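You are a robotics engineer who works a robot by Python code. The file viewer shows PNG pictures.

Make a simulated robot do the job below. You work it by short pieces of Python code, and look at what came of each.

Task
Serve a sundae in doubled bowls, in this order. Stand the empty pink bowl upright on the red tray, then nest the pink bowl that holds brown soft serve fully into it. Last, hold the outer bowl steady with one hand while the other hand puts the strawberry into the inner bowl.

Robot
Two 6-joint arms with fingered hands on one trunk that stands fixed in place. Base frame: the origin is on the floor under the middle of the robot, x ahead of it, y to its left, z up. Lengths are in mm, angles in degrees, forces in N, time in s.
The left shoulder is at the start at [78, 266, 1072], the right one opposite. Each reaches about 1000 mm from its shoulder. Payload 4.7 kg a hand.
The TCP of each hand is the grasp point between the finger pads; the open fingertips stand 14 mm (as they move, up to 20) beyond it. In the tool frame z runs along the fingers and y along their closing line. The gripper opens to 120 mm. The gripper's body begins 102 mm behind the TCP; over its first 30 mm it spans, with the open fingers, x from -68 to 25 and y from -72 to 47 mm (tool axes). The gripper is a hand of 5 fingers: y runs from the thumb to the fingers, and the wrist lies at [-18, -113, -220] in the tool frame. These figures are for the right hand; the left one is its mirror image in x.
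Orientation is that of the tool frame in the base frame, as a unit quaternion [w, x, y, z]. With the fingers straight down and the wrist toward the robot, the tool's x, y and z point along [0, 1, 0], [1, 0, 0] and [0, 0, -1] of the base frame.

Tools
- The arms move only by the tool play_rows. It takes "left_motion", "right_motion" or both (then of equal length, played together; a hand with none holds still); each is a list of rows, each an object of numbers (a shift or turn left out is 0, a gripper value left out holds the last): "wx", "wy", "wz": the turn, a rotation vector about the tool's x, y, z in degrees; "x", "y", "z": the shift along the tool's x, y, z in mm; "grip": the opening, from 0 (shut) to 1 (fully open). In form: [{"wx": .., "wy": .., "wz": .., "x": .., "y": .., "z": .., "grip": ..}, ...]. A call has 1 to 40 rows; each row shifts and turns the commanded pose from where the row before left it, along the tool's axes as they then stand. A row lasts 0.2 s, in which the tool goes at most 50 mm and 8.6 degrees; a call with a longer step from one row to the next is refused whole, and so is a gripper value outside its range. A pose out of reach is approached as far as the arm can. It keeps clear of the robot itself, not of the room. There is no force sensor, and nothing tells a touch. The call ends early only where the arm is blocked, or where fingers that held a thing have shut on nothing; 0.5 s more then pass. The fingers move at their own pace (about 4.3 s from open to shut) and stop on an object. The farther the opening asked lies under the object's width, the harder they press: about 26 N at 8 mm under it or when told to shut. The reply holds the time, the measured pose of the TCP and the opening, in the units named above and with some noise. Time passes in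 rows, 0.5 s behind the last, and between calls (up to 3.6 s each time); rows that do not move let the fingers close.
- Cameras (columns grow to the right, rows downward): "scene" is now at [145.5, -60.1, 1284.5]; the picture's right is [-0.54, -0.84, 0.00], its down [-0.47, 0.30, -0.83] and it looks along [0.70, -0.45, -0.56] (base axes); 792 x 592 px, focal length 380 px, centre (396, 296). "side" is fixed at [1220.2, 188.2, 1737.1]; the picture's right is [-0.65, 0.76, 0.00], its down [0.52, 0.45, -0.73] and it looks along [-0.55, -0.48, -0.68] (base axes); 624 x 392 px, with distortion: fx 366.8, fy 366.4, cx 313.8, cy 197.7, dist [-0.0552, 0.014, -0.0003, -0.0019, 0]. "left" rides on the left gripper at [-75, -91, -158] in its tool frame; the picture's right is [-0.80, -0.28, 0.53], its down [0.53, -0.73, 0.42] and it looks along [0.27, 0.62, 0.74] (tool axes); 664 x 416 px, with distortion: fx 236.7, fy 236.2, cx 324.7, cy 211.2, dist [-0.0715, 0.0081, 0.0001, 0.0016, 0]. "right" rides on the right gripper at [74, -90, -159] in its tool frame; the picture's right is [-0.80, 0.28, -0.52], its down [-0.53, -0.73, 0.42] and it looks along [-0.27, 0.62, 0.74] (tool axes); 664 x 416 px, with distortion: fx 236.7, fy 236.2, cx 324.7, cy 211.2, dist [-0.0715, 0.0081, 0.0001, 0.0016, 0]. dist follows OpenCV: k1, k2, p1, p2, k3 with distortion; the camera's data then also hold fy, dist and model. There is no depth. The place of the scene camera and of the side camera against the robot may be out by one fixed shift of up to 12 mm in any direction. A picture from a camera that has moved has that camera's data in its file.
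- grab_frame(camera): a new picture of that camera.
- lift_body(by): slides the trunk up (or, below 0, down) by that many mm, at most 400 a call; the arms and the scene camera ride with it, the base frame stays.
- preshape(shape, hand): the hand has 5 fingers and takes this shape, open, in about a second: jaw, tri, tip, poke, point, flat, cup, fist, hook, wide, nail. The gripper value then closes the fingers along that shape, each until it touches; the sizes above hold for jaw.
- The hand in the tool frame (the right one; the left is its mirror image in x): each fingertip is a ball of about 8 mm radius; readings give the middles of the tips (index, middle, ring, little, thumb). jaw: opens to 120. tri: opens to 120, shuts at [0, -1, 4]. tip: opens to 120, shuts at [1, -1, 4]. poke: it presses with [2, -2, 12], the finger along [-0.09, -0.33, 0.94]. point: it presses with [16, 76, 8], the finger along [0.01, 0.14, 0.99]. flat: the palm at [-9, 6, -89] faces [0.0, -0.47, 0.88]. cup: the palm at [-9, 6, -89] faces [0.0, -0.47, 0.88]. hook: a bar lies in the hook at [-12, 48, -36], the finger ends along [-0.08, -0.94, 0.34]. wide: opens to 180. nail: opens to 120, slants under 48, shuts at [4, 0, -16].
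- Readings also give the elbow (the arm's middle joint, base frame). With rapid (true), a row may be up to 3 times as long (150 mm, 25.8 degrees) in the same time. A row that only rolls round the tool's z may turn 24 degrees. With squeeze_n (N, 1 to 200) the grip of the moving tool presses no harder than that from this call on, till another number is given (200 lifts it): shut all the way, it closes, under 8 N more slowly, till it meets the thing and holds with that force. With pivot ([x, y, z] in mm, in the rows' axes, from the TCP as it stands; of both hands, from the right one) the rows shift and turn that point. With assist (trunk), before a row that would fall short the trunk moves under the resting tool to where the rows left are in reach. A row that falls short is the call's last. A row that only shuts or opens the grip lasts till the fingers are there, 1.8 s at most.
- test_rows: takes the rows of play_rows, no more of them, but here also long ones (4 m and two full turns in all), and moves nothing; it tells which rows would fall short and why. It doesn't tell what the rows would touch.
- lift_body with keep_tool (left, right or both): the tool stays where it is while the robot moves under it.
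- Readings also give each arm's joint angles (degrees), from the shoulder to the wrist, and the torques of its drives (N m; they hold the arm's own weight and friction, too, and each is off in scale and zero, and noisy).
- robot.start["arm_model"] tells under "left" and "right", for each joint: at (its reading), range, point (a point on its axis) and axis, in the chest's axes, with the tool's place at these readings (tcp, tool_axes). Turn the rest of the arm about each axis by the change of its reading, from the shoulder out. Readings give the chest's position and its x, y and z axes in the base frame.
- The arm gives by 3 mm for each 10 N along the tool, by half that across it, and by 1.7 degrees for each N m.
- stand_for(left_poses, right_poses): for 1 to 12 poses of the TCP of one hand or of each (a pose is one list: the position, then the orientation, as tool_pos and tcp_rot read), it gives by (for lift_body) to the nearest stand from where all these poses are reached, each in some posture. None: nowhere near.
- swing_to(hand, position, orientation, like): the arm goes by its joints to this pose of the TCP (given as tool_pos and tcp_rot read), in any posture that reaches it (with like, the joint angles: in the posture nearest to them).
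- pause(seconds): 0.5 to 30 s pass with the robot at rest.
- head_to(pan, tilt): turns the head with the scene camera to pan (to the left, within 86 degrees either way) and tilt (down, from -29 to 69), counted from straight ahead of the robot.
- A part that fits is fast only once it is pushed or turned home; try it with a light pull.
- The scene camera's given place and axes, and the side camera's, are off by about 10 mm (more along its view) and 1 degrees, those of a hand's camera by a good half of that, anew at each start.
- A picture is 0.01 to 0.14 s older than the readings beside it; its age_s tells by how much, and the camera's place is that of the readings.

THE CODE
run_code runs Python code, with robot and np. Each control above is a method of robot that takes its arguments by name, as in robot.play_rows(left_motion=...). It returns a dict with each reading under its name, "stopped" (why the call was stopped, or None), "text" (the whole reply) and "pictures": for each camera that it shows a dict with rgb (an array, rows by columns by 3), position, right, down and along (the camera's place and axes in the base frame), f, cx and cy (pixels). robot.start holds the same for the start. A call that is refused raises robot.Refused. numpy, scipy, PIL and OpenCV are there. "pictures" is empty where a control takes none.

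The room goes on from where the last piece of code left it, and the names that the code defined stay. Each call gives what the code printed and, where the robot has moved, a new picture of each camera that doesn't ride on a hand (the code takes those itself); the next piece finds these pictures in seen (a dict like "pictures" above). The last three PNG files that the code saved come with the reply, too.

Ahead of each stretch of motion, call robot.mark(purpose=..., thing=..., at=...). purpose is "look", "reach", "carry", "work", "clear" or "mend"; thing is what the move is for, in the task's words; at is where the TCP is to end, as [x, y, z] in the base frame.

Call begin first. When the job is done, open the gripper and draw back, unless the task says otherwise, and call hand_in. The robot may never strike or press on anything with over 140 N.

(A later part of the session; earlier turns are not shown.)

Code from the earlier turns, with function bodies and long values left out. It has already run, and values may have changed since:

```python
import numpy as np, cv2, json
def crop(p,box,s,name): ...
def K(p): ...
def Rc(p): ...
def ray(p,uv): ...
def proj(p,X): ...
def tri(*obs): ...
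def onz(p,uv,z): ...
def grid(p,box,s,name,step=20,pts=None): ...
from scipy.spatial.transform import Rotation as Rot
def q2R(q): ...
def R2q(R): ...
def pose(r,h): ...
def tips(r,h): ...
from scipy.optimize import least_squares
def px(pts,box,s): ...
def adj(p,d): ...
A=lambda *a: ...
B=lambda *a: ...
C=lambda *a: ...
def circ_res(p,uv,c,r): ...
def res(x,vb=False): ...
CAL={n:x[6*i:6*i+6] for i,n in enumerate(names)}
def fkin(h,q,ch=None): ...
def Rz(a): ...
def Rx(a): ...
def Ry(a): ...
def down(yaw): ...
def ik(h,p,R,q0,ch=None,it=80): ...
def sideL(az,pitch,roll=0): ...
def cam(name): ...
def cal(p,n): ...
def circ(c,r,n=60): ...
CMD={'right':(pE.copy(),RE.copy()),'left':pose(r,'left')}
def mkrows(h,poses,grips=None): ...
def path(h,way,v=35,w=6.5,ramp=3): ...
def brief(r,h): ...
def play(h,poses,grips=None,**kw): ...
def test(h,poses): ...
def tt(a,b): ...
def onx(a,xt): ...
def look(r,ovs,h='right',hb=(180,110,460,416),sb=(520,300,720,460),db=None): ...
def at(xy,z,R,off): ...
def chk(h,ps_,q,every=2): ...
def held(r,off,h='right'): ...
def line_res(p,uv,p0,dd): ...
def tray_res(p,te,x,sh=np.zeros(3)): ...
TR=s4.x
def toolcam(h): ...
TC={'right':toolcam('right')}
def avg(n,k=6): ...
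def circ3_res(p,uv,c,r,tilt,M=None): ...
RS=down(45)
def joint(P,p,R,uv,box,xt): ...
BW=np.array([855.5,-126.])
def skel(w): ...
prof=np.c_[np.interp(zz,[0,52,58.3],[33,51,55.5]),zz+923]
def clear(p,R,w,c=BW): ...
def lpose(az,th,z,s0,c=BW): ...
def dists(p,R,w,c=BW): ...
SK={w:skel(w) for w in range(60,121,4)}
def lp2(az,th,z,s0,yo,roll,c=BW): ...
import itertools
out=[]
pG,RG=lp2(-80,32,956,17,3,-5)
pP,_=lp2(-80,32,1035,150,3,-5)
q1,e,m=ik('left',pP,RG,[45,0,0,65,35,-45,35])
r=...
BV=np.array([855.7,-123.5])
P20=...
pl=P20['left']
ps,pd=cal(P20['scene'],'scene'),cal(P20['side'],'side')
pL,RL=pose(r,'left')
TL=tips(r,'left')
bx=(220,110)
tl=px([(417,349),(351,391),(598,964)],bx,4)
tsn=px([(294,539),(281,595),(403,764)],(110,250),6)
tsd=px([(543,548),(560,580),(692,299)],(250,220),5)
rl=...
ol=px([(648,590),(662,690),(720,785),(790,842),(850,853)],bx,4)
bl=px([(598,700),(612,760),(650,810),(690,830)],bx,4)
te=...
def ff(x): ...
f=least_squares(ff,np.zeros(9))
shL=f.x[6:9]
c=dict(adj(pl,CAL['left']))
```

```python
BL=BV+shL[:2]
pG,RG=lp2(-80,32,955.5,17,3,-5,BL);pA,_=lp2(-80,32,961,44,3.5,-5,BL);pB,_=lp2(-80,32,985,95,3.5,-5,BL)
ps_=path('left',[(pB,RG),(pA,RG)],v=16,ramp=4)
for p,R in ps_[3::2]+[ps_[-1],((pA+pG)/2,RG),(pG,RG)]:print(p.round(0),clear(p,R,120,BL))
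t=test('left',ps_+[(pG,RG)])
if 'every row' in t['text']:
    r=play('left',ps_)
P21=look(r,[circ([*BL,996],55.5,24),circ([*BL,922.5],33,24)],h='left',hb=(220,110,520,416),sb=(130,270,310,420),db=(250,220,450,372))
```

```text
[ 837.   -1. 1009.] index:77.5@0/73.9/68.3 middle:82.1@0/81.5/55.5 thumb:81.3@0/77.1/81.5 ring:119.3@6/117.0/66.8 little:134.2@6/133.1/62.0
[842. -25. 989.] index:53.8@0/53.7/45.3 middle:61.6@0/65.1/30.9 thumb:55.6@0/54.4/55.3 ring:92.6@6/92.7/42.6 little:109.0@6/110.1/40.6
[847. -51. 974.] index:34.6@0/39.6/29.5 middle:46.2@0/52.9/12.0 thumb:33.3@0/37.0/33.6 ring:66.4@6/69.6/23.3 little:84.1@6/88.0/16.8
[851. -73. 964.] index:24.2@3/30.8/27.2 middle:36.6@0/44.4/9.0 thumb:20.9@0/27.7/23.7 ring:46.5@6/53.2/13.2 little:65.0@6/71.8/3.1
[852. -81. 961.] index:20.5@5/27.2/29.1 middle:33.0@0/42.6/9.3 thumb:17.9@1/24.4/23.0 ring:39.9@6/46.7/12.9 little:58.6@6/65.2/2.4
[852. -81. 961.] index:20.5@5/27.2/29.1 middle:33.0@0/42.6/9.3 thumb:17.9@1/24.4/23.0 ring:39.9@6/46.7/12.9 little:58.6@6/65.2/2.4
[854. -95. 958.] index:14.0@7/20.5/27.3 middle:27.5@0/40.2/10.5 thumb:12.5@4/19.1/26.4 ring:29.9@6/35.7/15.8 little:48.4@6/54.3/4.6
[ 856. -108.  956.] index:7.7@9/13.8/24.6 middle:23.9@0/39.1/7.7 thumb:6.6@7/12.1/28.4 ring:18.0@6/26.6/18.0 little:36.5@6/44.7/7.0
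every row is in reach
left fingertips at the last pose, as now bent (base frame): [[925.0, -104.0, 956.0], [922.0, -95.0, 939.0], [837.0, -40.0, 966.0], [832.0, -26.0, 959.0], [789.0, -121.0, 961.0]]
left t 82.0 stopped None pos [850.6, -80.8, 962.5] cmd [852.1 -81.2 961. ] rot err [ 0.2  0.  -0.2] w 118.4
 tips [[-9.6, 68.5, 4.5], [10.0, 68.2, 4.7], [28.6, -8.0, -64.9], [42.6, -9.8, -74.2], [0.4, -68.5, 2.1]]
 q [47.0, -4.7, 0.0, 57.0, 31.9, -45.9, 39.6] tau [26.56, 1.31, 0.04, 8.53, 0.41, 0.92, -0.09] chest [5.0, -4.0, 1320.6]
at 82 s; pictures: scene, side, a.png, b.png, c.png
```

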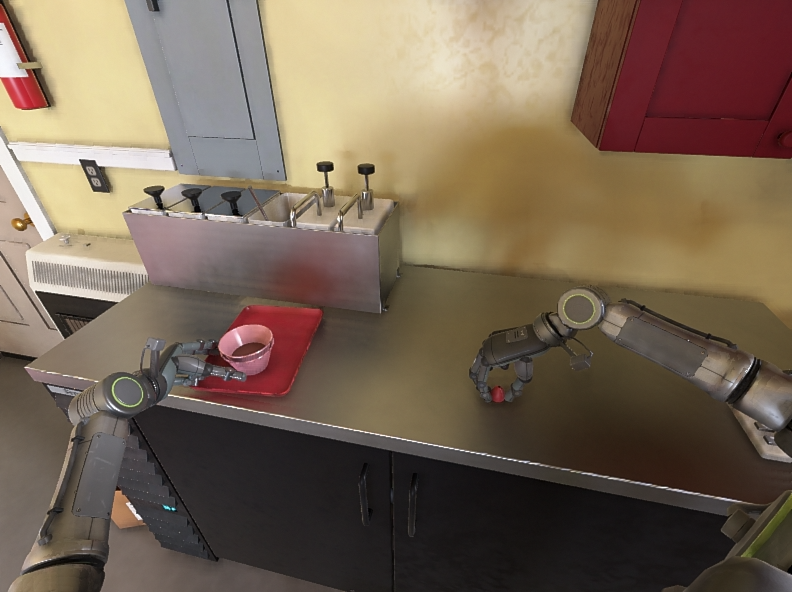

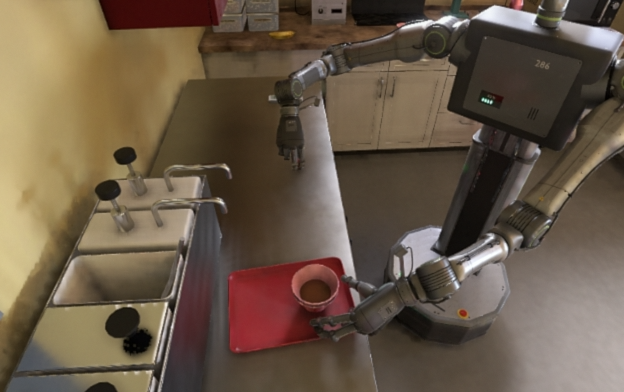

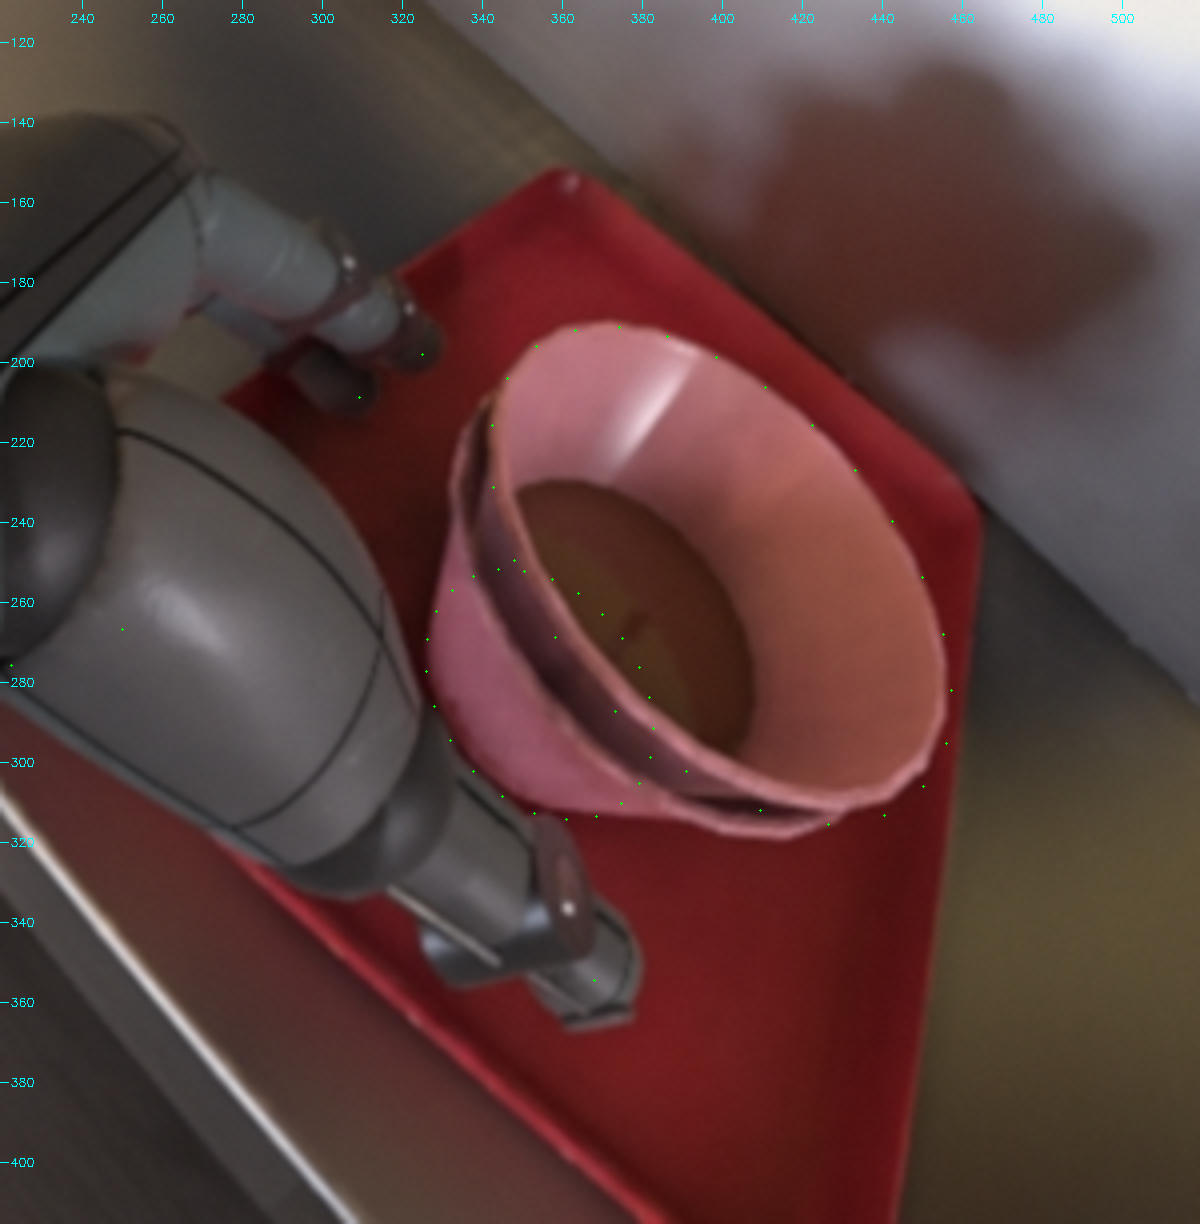

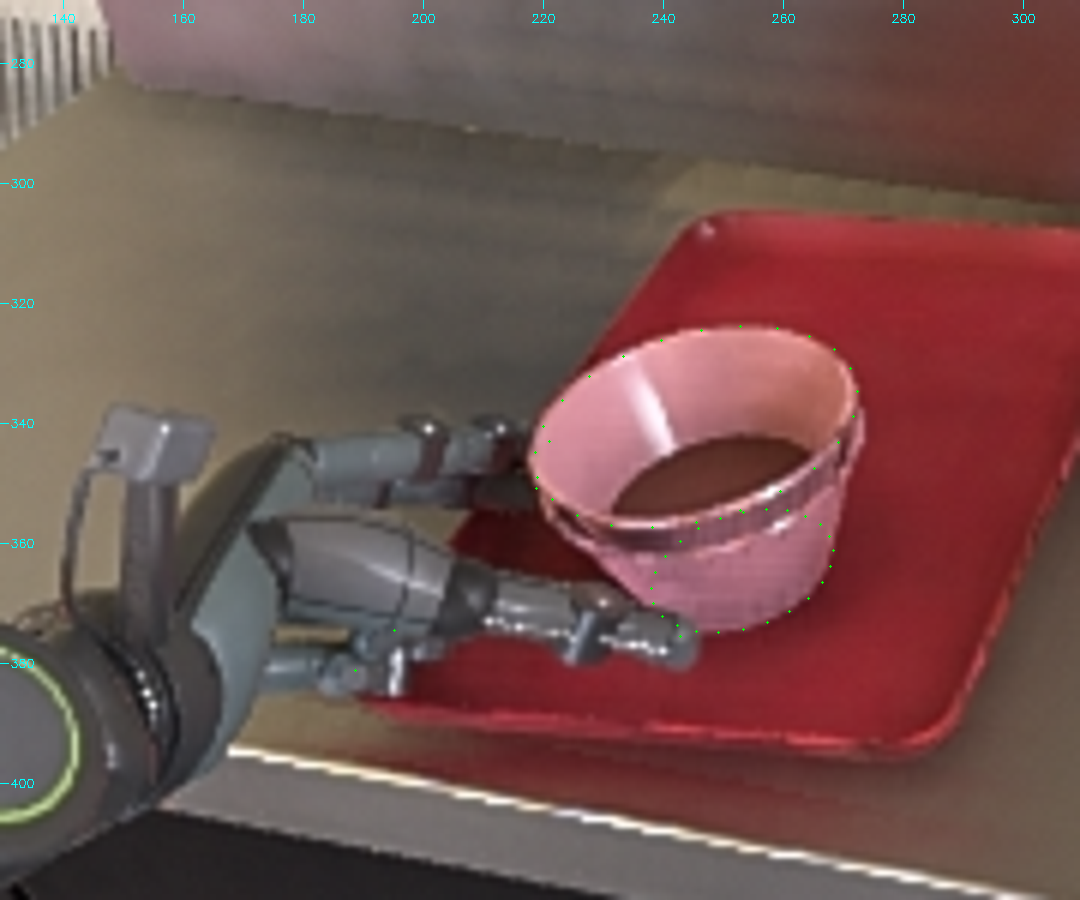

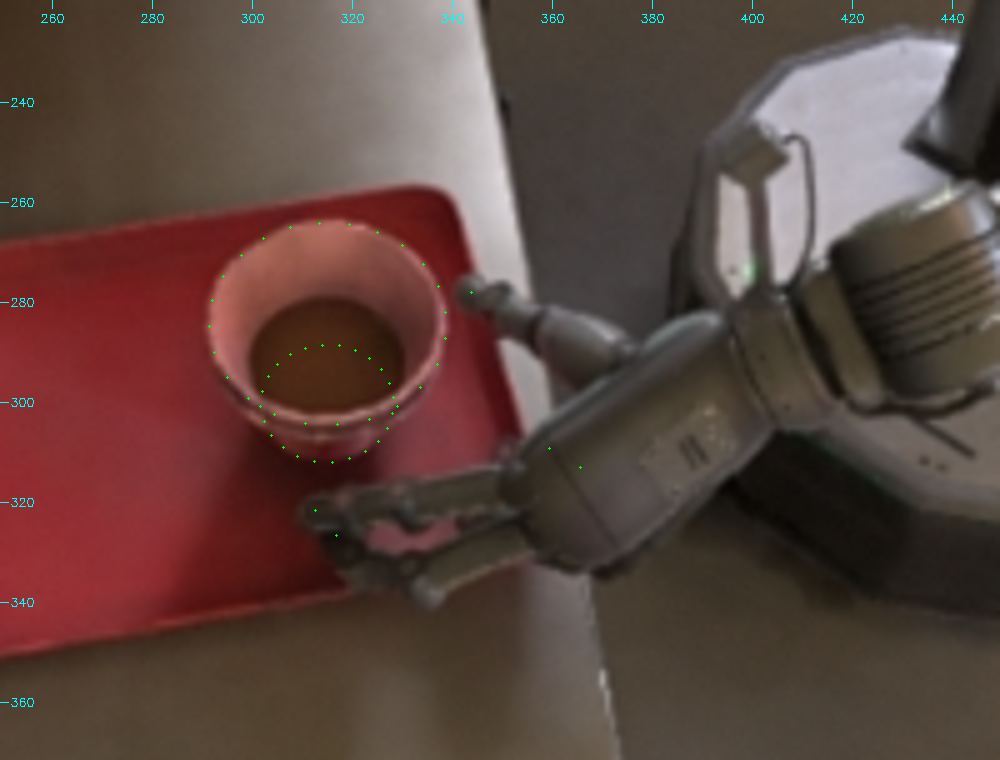

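```python
def worldcam(h,p,R):
    c=dict(TC[h]);c['position']=p+R@c['position']
    for k in('right','down','along'):c[k]=R@c[k]
    return c
c=worldcam('left',*CMD['left'])
ol=px([(450,480),(462,550),(500,640),(560,728),(630,790),(700,825),(770,840),(830,822),(470,415)],bx,4);bl=px([(427,650),(440,712),(480,770),(540,808)],bx,4)
rl=px([(490,440),(505,375),(550,333),(610,320),(700,347),(790,408),(860,482),(915,575),(946,690),(925,770),(850,810),(760,795),(660,735),(560,630),(505,520)],bx,4)
f=least_squares(lambda x:np.r_[circ_res(c,ol,x,55.5),circ_res(c,bl,x-[0,0,58.2],33),circ_res(c,rl,x+[.3,-.6,15],55.5)],[856,-125,981]);print(f.x,f.fun)
dl=np.clip((f.x-np.r_[BL,980.8])*.7,-2.5,2.5);print(dl)
pG2=pG+dl
ps_=path('left',[(pG2,RG)],v=6)
r=play('left',ps_,squeeze_n=5)
P22=look(r,[circ([*BL,996],55.5,24),circ([*BL,922.5],33,24)],h='left',hb=(220,110,520,416),sb=(130,270,310,420),db=(250,220,450,372))
```

```text
[ 858.3  -126.54  978.64] [ 0.7  -0.76 -1.35 -0.46 -0.02 -0.12  0.59 -0.04  0.57 -0.43 -0.19  0.08  0.7   0.59  0.59  0.18  0.5  -0.38 -0.85 -0.88 -1.02  0.16  0.84  0.27
 -0.25 -0.63 -0.05  0.05]
[ 1.39 -0.97 -1.51]
left t 84.0 stopped None pos [858.8, -108.9, 953.9] cmd [ 857.7 -108.9  954. ] rot err [-0.   0.1 -0.2] w 118.4
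 tips [[-9.6, 68.5, 4.5], [10.0, 68.2, 4.7], [28.6, -8.0, -64.9], [42.6, -9.8, -74.2], [0.4, -68.5, 2.1]]
 q [49.8, -6.3, 0.0, 50.4, 32.2, -41.6, 38.6] tau [28.95, 0.41, -0.18, 9.46, 0.89, 1.18, -0.12] chest [5.5, -4.0, 1320.5]
at 84 s; pictures: scene, side, a.png, b.png, c.png
```

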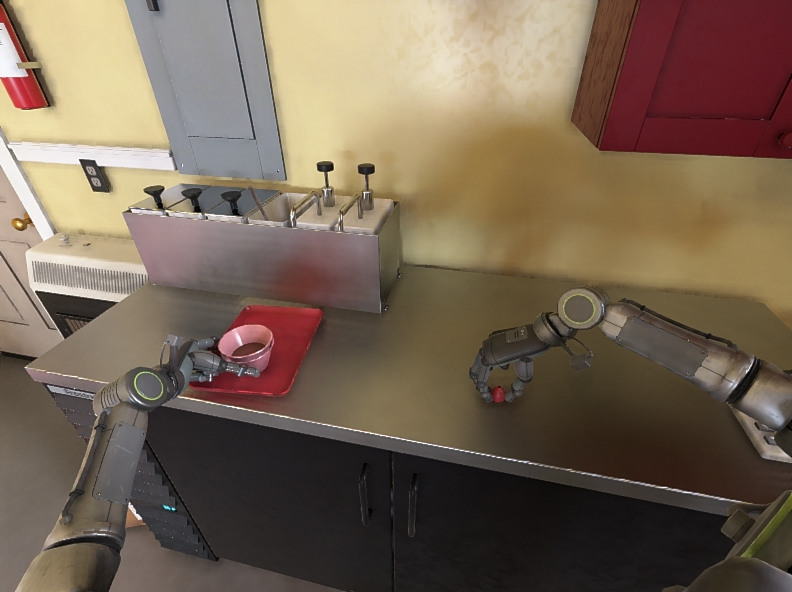

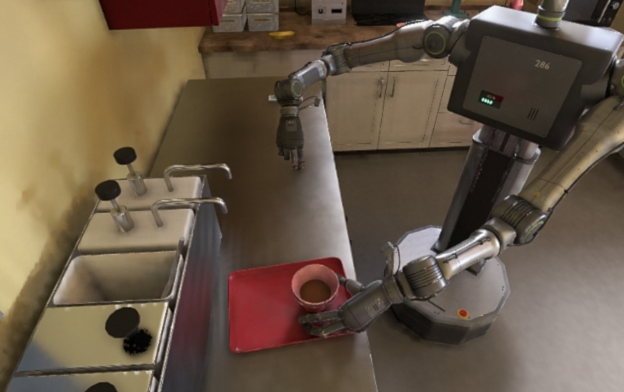

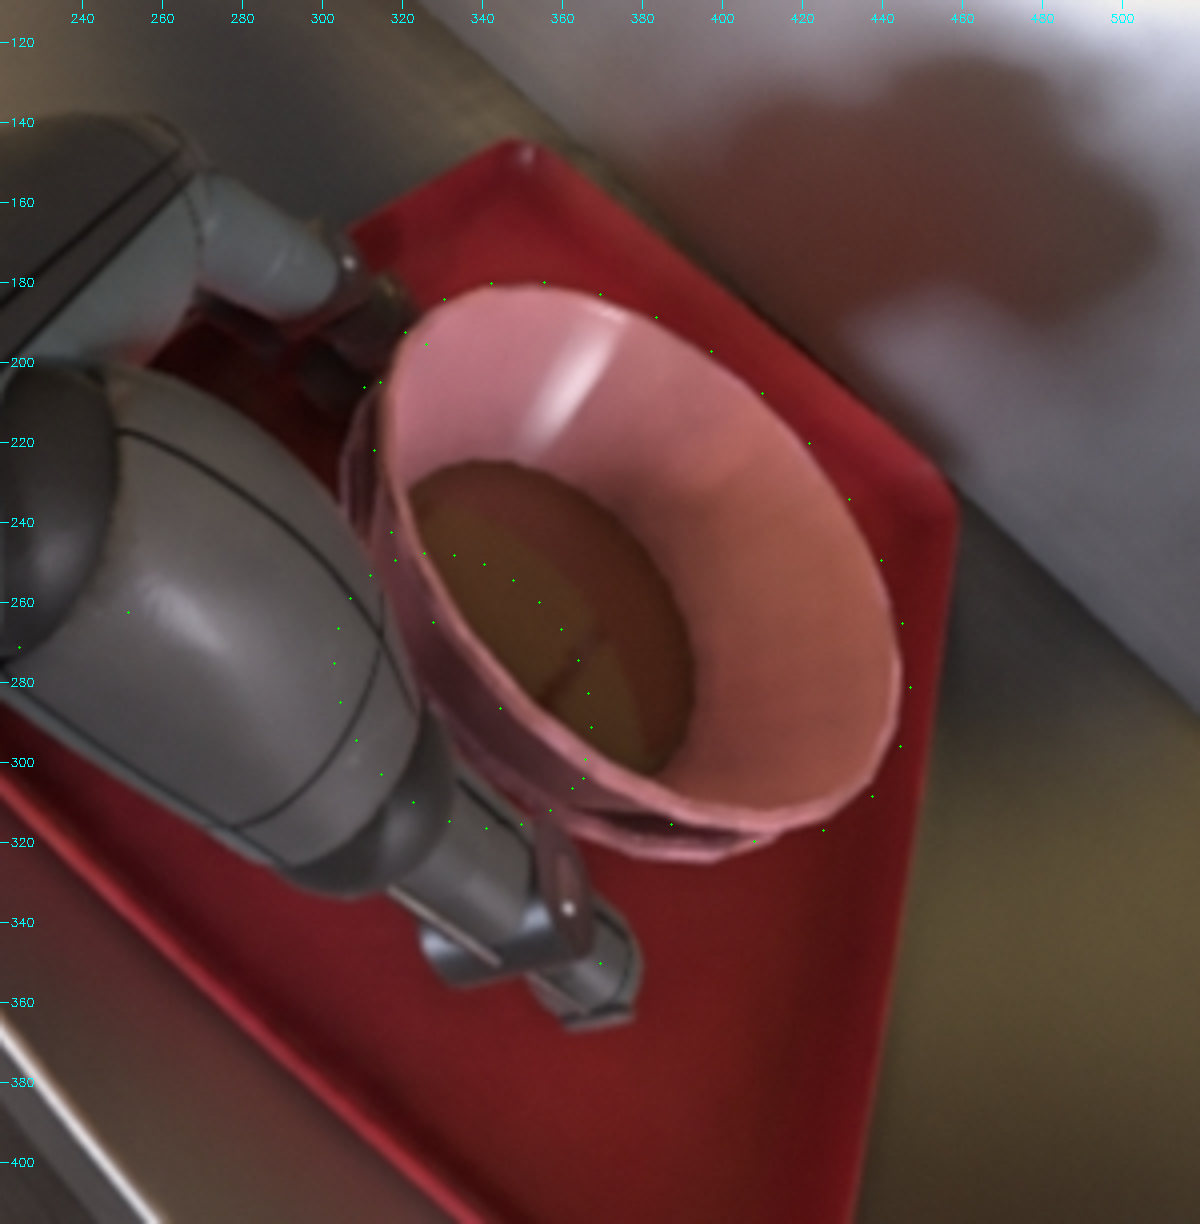

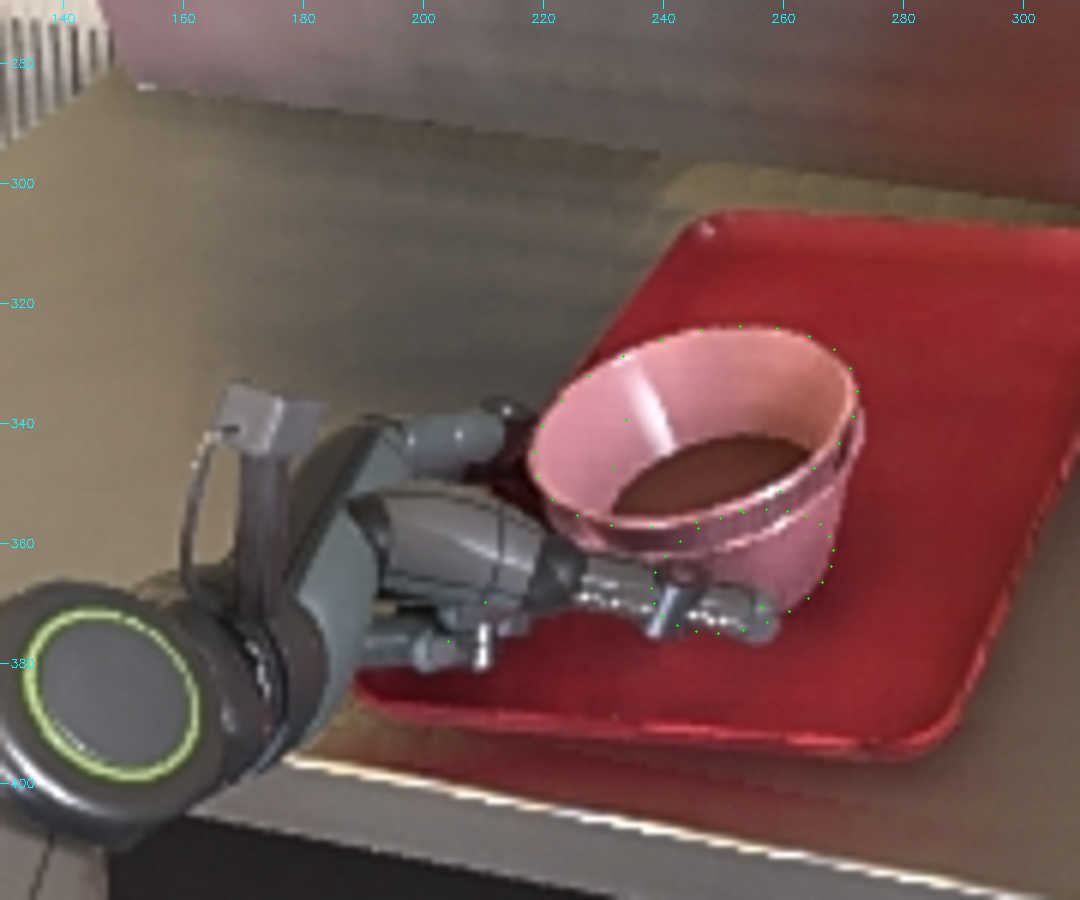

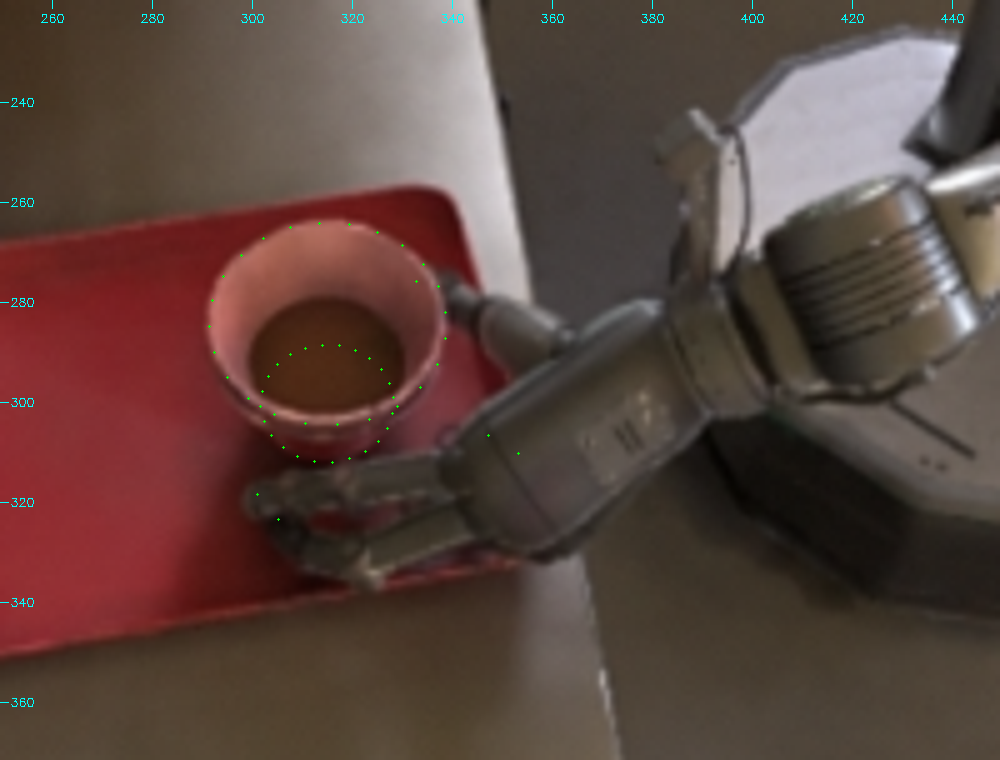

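```python
yh=np.array([np.cos(np.radians(10)),np.sin(np.radians(10)),0])
pG3=pG2-4*yh+[0,0,.8]
robot.mark(purpose='work',thing='outer bowl',at=[float(v) for v in pG3])
ps_=[(pG2+(pG3-pG2)*s,RG) for s in(.35,.75,1,1,1)]
r=play('left',ps_,[.92,.87,.83,.4,None],squeeze_n=5)
P23=look(r,[circ([*BL,996],55.5,24),circ([*BL,922.5],33,24)],h='left',hb=(220,110,520,416),sb=(130,270,310,420),db=(250,220,450,372))
```

```text
left t 86.7 stopped None pos [854.5, -109.1, 954.5] cmd [ 853.8 -109.6  954.8] rot err [ 0.   0.  -0.1] w 73.3
 tips [[-10.7, 46.5, 5.7], [9.7, 37.7, 5.9], [29.0, -8.3, -74.0], [42.9, -9.9, -80.6], [-0.4, -47.9, 3.4]]
 q [49.0, -6.6, 0.0, 52.0, 31.2, -42.3, 39.3] tau [28.47, 0.26, -0.18, 9.85, 0.9, 1.21, -0.05] chest [5.5, -4.0, 1320.5]
at 87 s; pictures: scene, side, a.png, b.png, c.png
```

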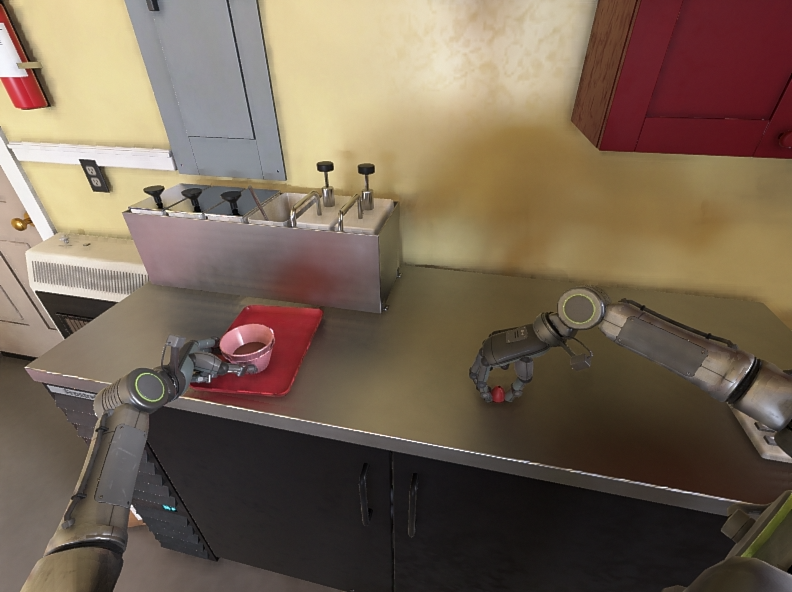

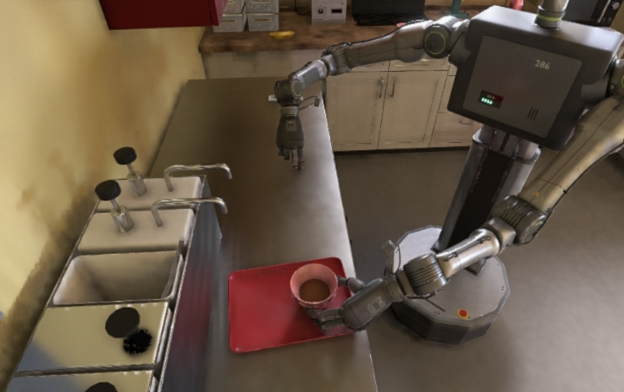

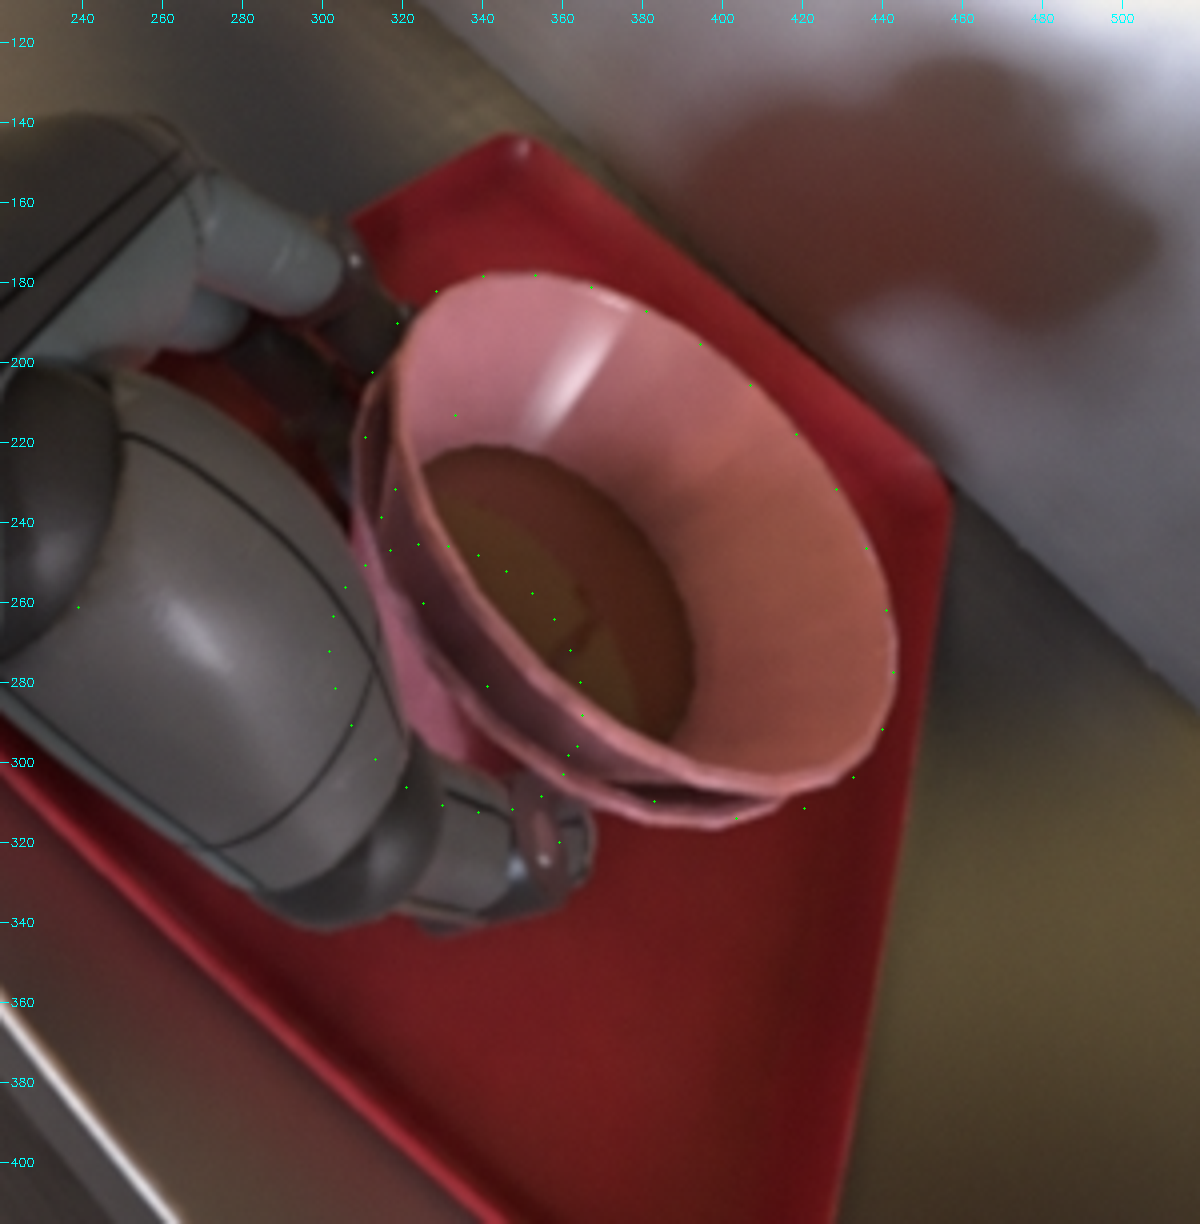

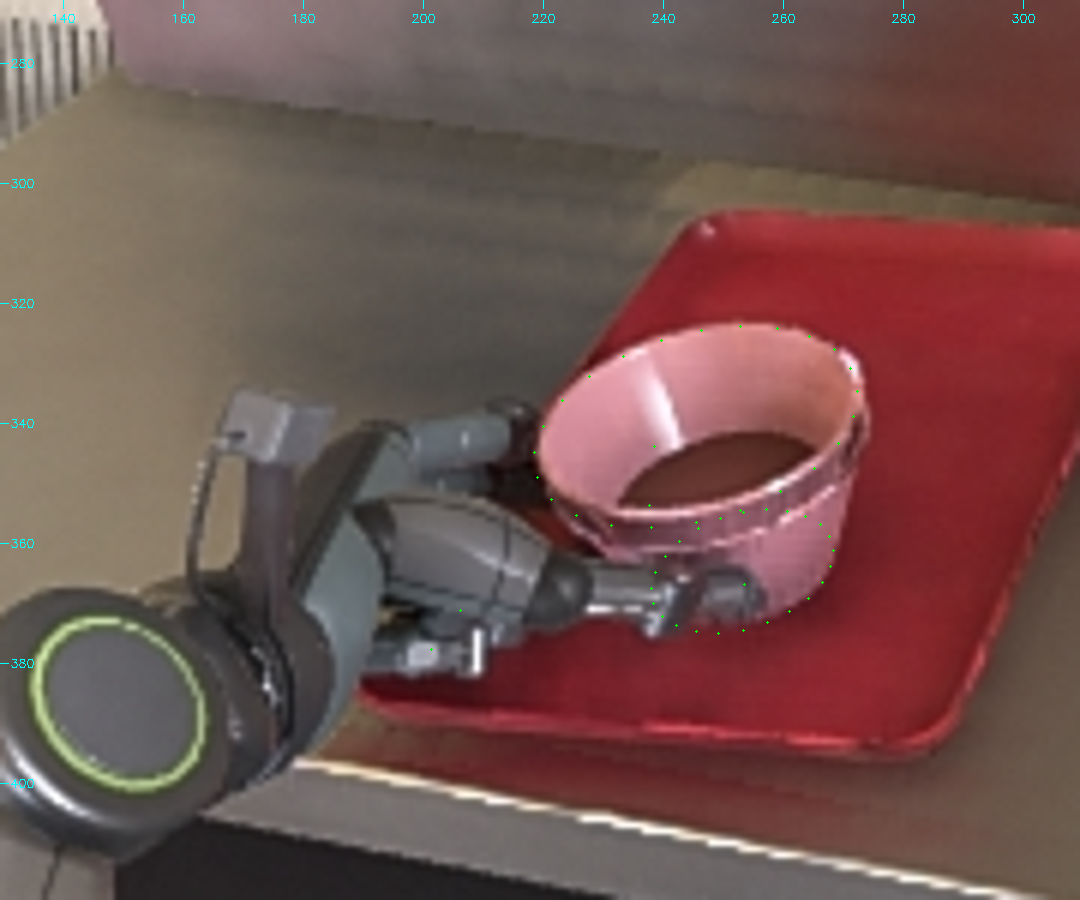

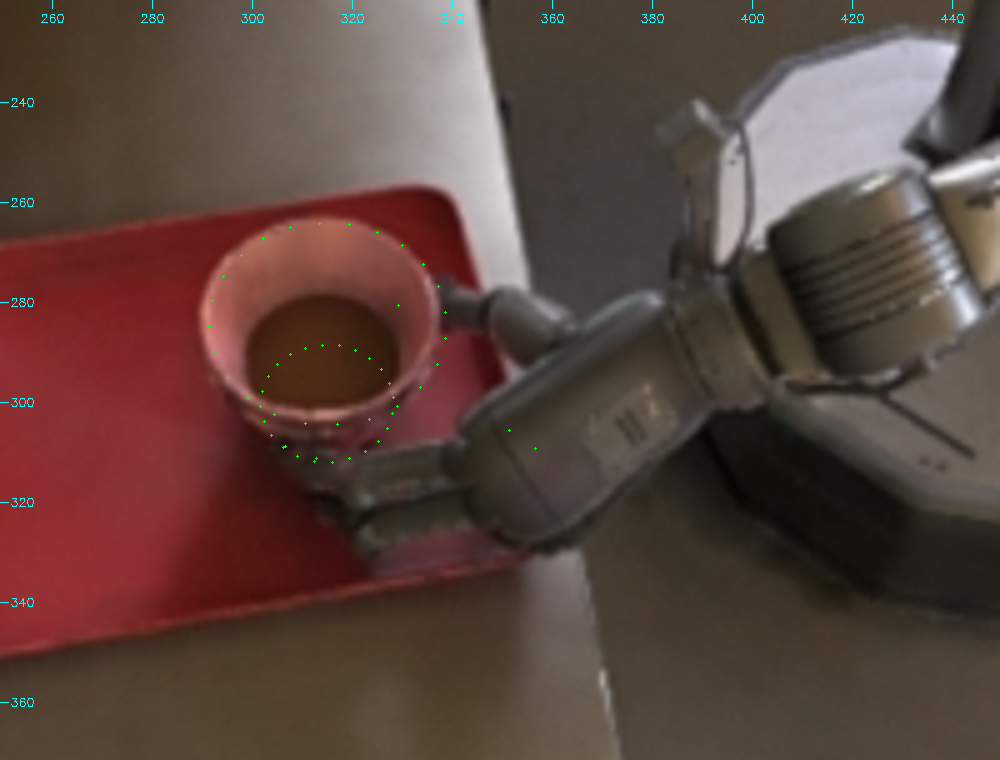

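```python
def fit_stack(P,pose_,ol,rl,si,di,sbox=(130,270),dbox=(250,220)):
    c=worldcam('left',*pose_);ps,pd=cal(P['scene'],'scene'),cal(P['side'],'side')
    def ff(x):
        co=x[:3];ax=Rot.from_rotvec(np.radians([*x[3:5],0])).as_matrix()[:,2];ci=co+15*ax+[.3,-.6,0];sh=x[5:8];ti=x[3:5]+[1.,.3]
        return np.r_[circ3_res(c,px(ol,bx,4),co+sh,55.5,x[3:5]),circ3_res(c,px(rl,bx,4),ci+sh,55.5,ti),circ3_res(ps,px(si,sbox,6),ci,56,ti)*2,circ3_res(pd,px(di,dbox,5),ci,56,ti)*2]
    f=least_squares(ff,[856,-124,981,0,0,0,0,0]);print(f.x,f.fun.std());return f.x
xa=fit_stack(P22,(pG2,RG),[(341,470),(355,415),(580,838),(640,857),(705,863),(770,840)],[(380,420),(398,345),(450,300),(530,284),(620,305),(720,368),(800,450),(865,555),(902,680),(875,780),(810,822),(720,824),(620,790),(510,710),(420,570)],[(528,460),(560,400),(640,345),(740,325),(820,343),(860,400),(820,462),(740,510),(650,530),(570,513)],[(206,322),(235,255),(325,219),(410,250),(448,320),(410,395),(325,425),(245,395)])
xb=fit_stack(P23,(pG3,RG),[(351,450),(365,388),(470,722),(540,778),(630,820),(715,829),(780,806)],[(391,400),(405,330),(450,285),(525,271),(620,290),(720,352),(800,435),(860,530),(897,660),(875,750),(810,790),(740,795),(640,762),(520,678),(430,545)],[(535,450),(565,392),(645,342),(745,322),(825,340),(866,400),(825,460),(745,502),(655,521),(575,505)],[(200,318),(230,252),(320,216),(405,247),(442,316),(405,390),(320,420),(240,390)])
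BR=xb[:2]+Rot.from_rotvec(np.radians([*xb[3:5],0])).as_matrix()[:2,2]*10+[0,-5.7];print('inner centre for right arm',BR)
RP_=down(45);pH=np.r_[BR,1026]+RP_@[0,-2.5,0]
p0=CMD['right'][0]
psR=path('right',[(p0+[2,2,22],RS),(p0+[60,62,80],RS),(pH+[-120,-130,22],RP_),(pH+[-25,-27,16],RP_),(pH,RP_)],v=36,ramp=4)
chk('right',psR,np.array(r['right_joint angles']),4);t=test('right',psR+[(pH-[0,0,22],RP_),(pH-[0,0,44],RP_)])
```

```text
[ 855.79 -124.57  981.78   -0.08    0.03    1.29   -2.63   -1.49] 0.6610801518054757
[ 856.32 -127.26  982.83    0.49    0.16    1.54   -2.15   -1.26] 0.6288719977854673
inner centre for right arm [ 856.35 -133.05]
0 [ 490. -524.  940.] [ -1.  66.   0. 104.  88. -64. -37.] err 0 mg 40 dq 0.4 elb [  97. -658. 1148.]
4 [ 543. -470. 1011.] [ 12.  62.   0. 107.  82. -75. -24.] err 0 mg 37 dq 6.2 elb [ 172. -641. 1135.]
8 [ 636. -371. 1038.] [ 30.  43.   0. 102.  66. -93. -19.] err 0 mg 22 dq 4.9 elb [ 306. -537. 1077.]
12 [ 734. -265. 1048.] [ 44.  26.   0.  88.  49. -97. -23.] err 0 mg 18 dq 4.4 elb [ 405. -410. 1078.]
16 [ 828. -163. 1042.] [ 57.  15.   0.  64.  38. -88. -29.] err 0 mg 27 dq 6.6 elb [ 466. -306. 1128.]
19 [ 855. -135. 1026.] [ 61.  12.   0.  54.  36. -81. -31.] err 0 mg 34 dq 1.4 elb [ 478. -279. 1149.]
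every row is in reach
right fingertips at the last pose, as now bent (base frame): [[859.0, -115.0, 977.0], [876.0, -129.0, 977.0], [872.0, -161.0, 1058.0], [881.0, -171.0, 1064.0], [838.0, -151.0, 978.0]]
at 87 s; pictures: scene, side
```

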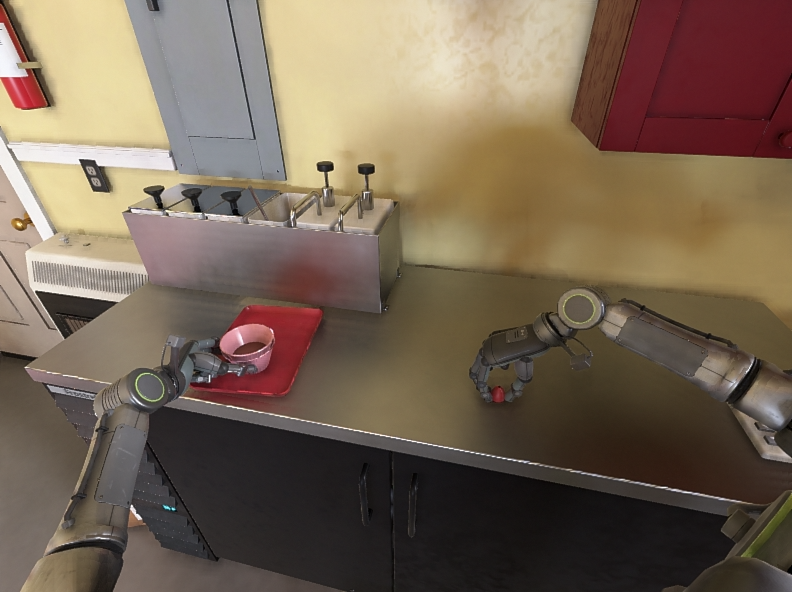

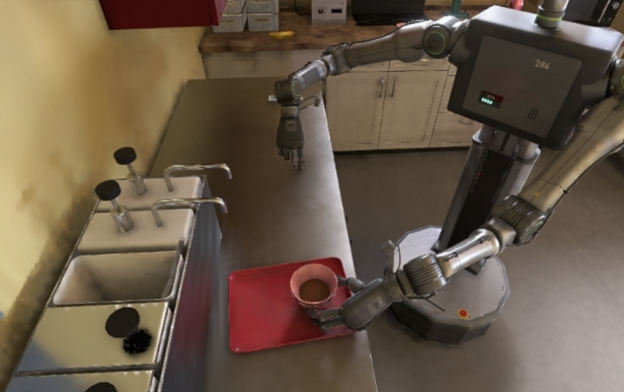

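```python
psR=[(p0+[0,0,2.5],RS)]+psR
n=len(psR);pG4=pG3+[0,0,-1.2]
psL=[(pG3+(pG4-pG3)*min(1,(i+1)/4),RG) for i in range(n)]
robot.mark(purpose='carry',thing='strawberry',at=[float(pH[0]),float(pH[1]),982.])
r=robot.play_rows(left_motion=mkrows('left',psL),right_motion=mkrows('right',psR))
CMD['left']=psL[-1];CMD['right']=psR[-1]
brief(r,'left');brief(r,'right')
P24=look(r,[circ([*BR,996.5],55.5,24)],sb=(130,240,330,420),db=(250,170,450,372))
```

```text
left t 92.1 stopped None pos [854.2, -110.0, 952.9] cmd [ 853.8 -109.6  953.6] rot err [ 0.   0.  -0.1] w 71.4
 tips [[-9.5, 44.5, 4.8], [10.1, 38.2, 3.9], [29.6, -6.5, -75.7], [43.8, -6.8, -81.4], [-0.4, -47.9, 3.4]]
 q [48.6, -6.9, 0.0, 52.7, 30.5, -42.5, 39.6] tau [28.19, -0.11, -0.18, 10.09, 0.83, 1.16, -0.03] chest [8.4, -0.9, 1319.8]
right t 92.1 stopped None pos [854.9, -135.1, 1025.7] cmd [ 854.6 -134.8 1026. ] rot err [0.2 0.2 0.2] w 21.6
 tips [[10.6, 16.9, 5.0], [-9.6, 18.7, 5.3], [-29.1, -5.6, -76.0], [-44.2, -7.0, -82.0], [1.0, -22.7, 3.3]]
 q [60.3, 12.0, 0.0, 56.1, 35.7, -82.4, -30.8] tau [23.33, 5.64, 0.43, 8.69, 0.62, 1.11, 0.07] chest [8.4, -0.9, 1319.8]
at 92 s; pictures: scene, side, a.png, b.png, c.png
```

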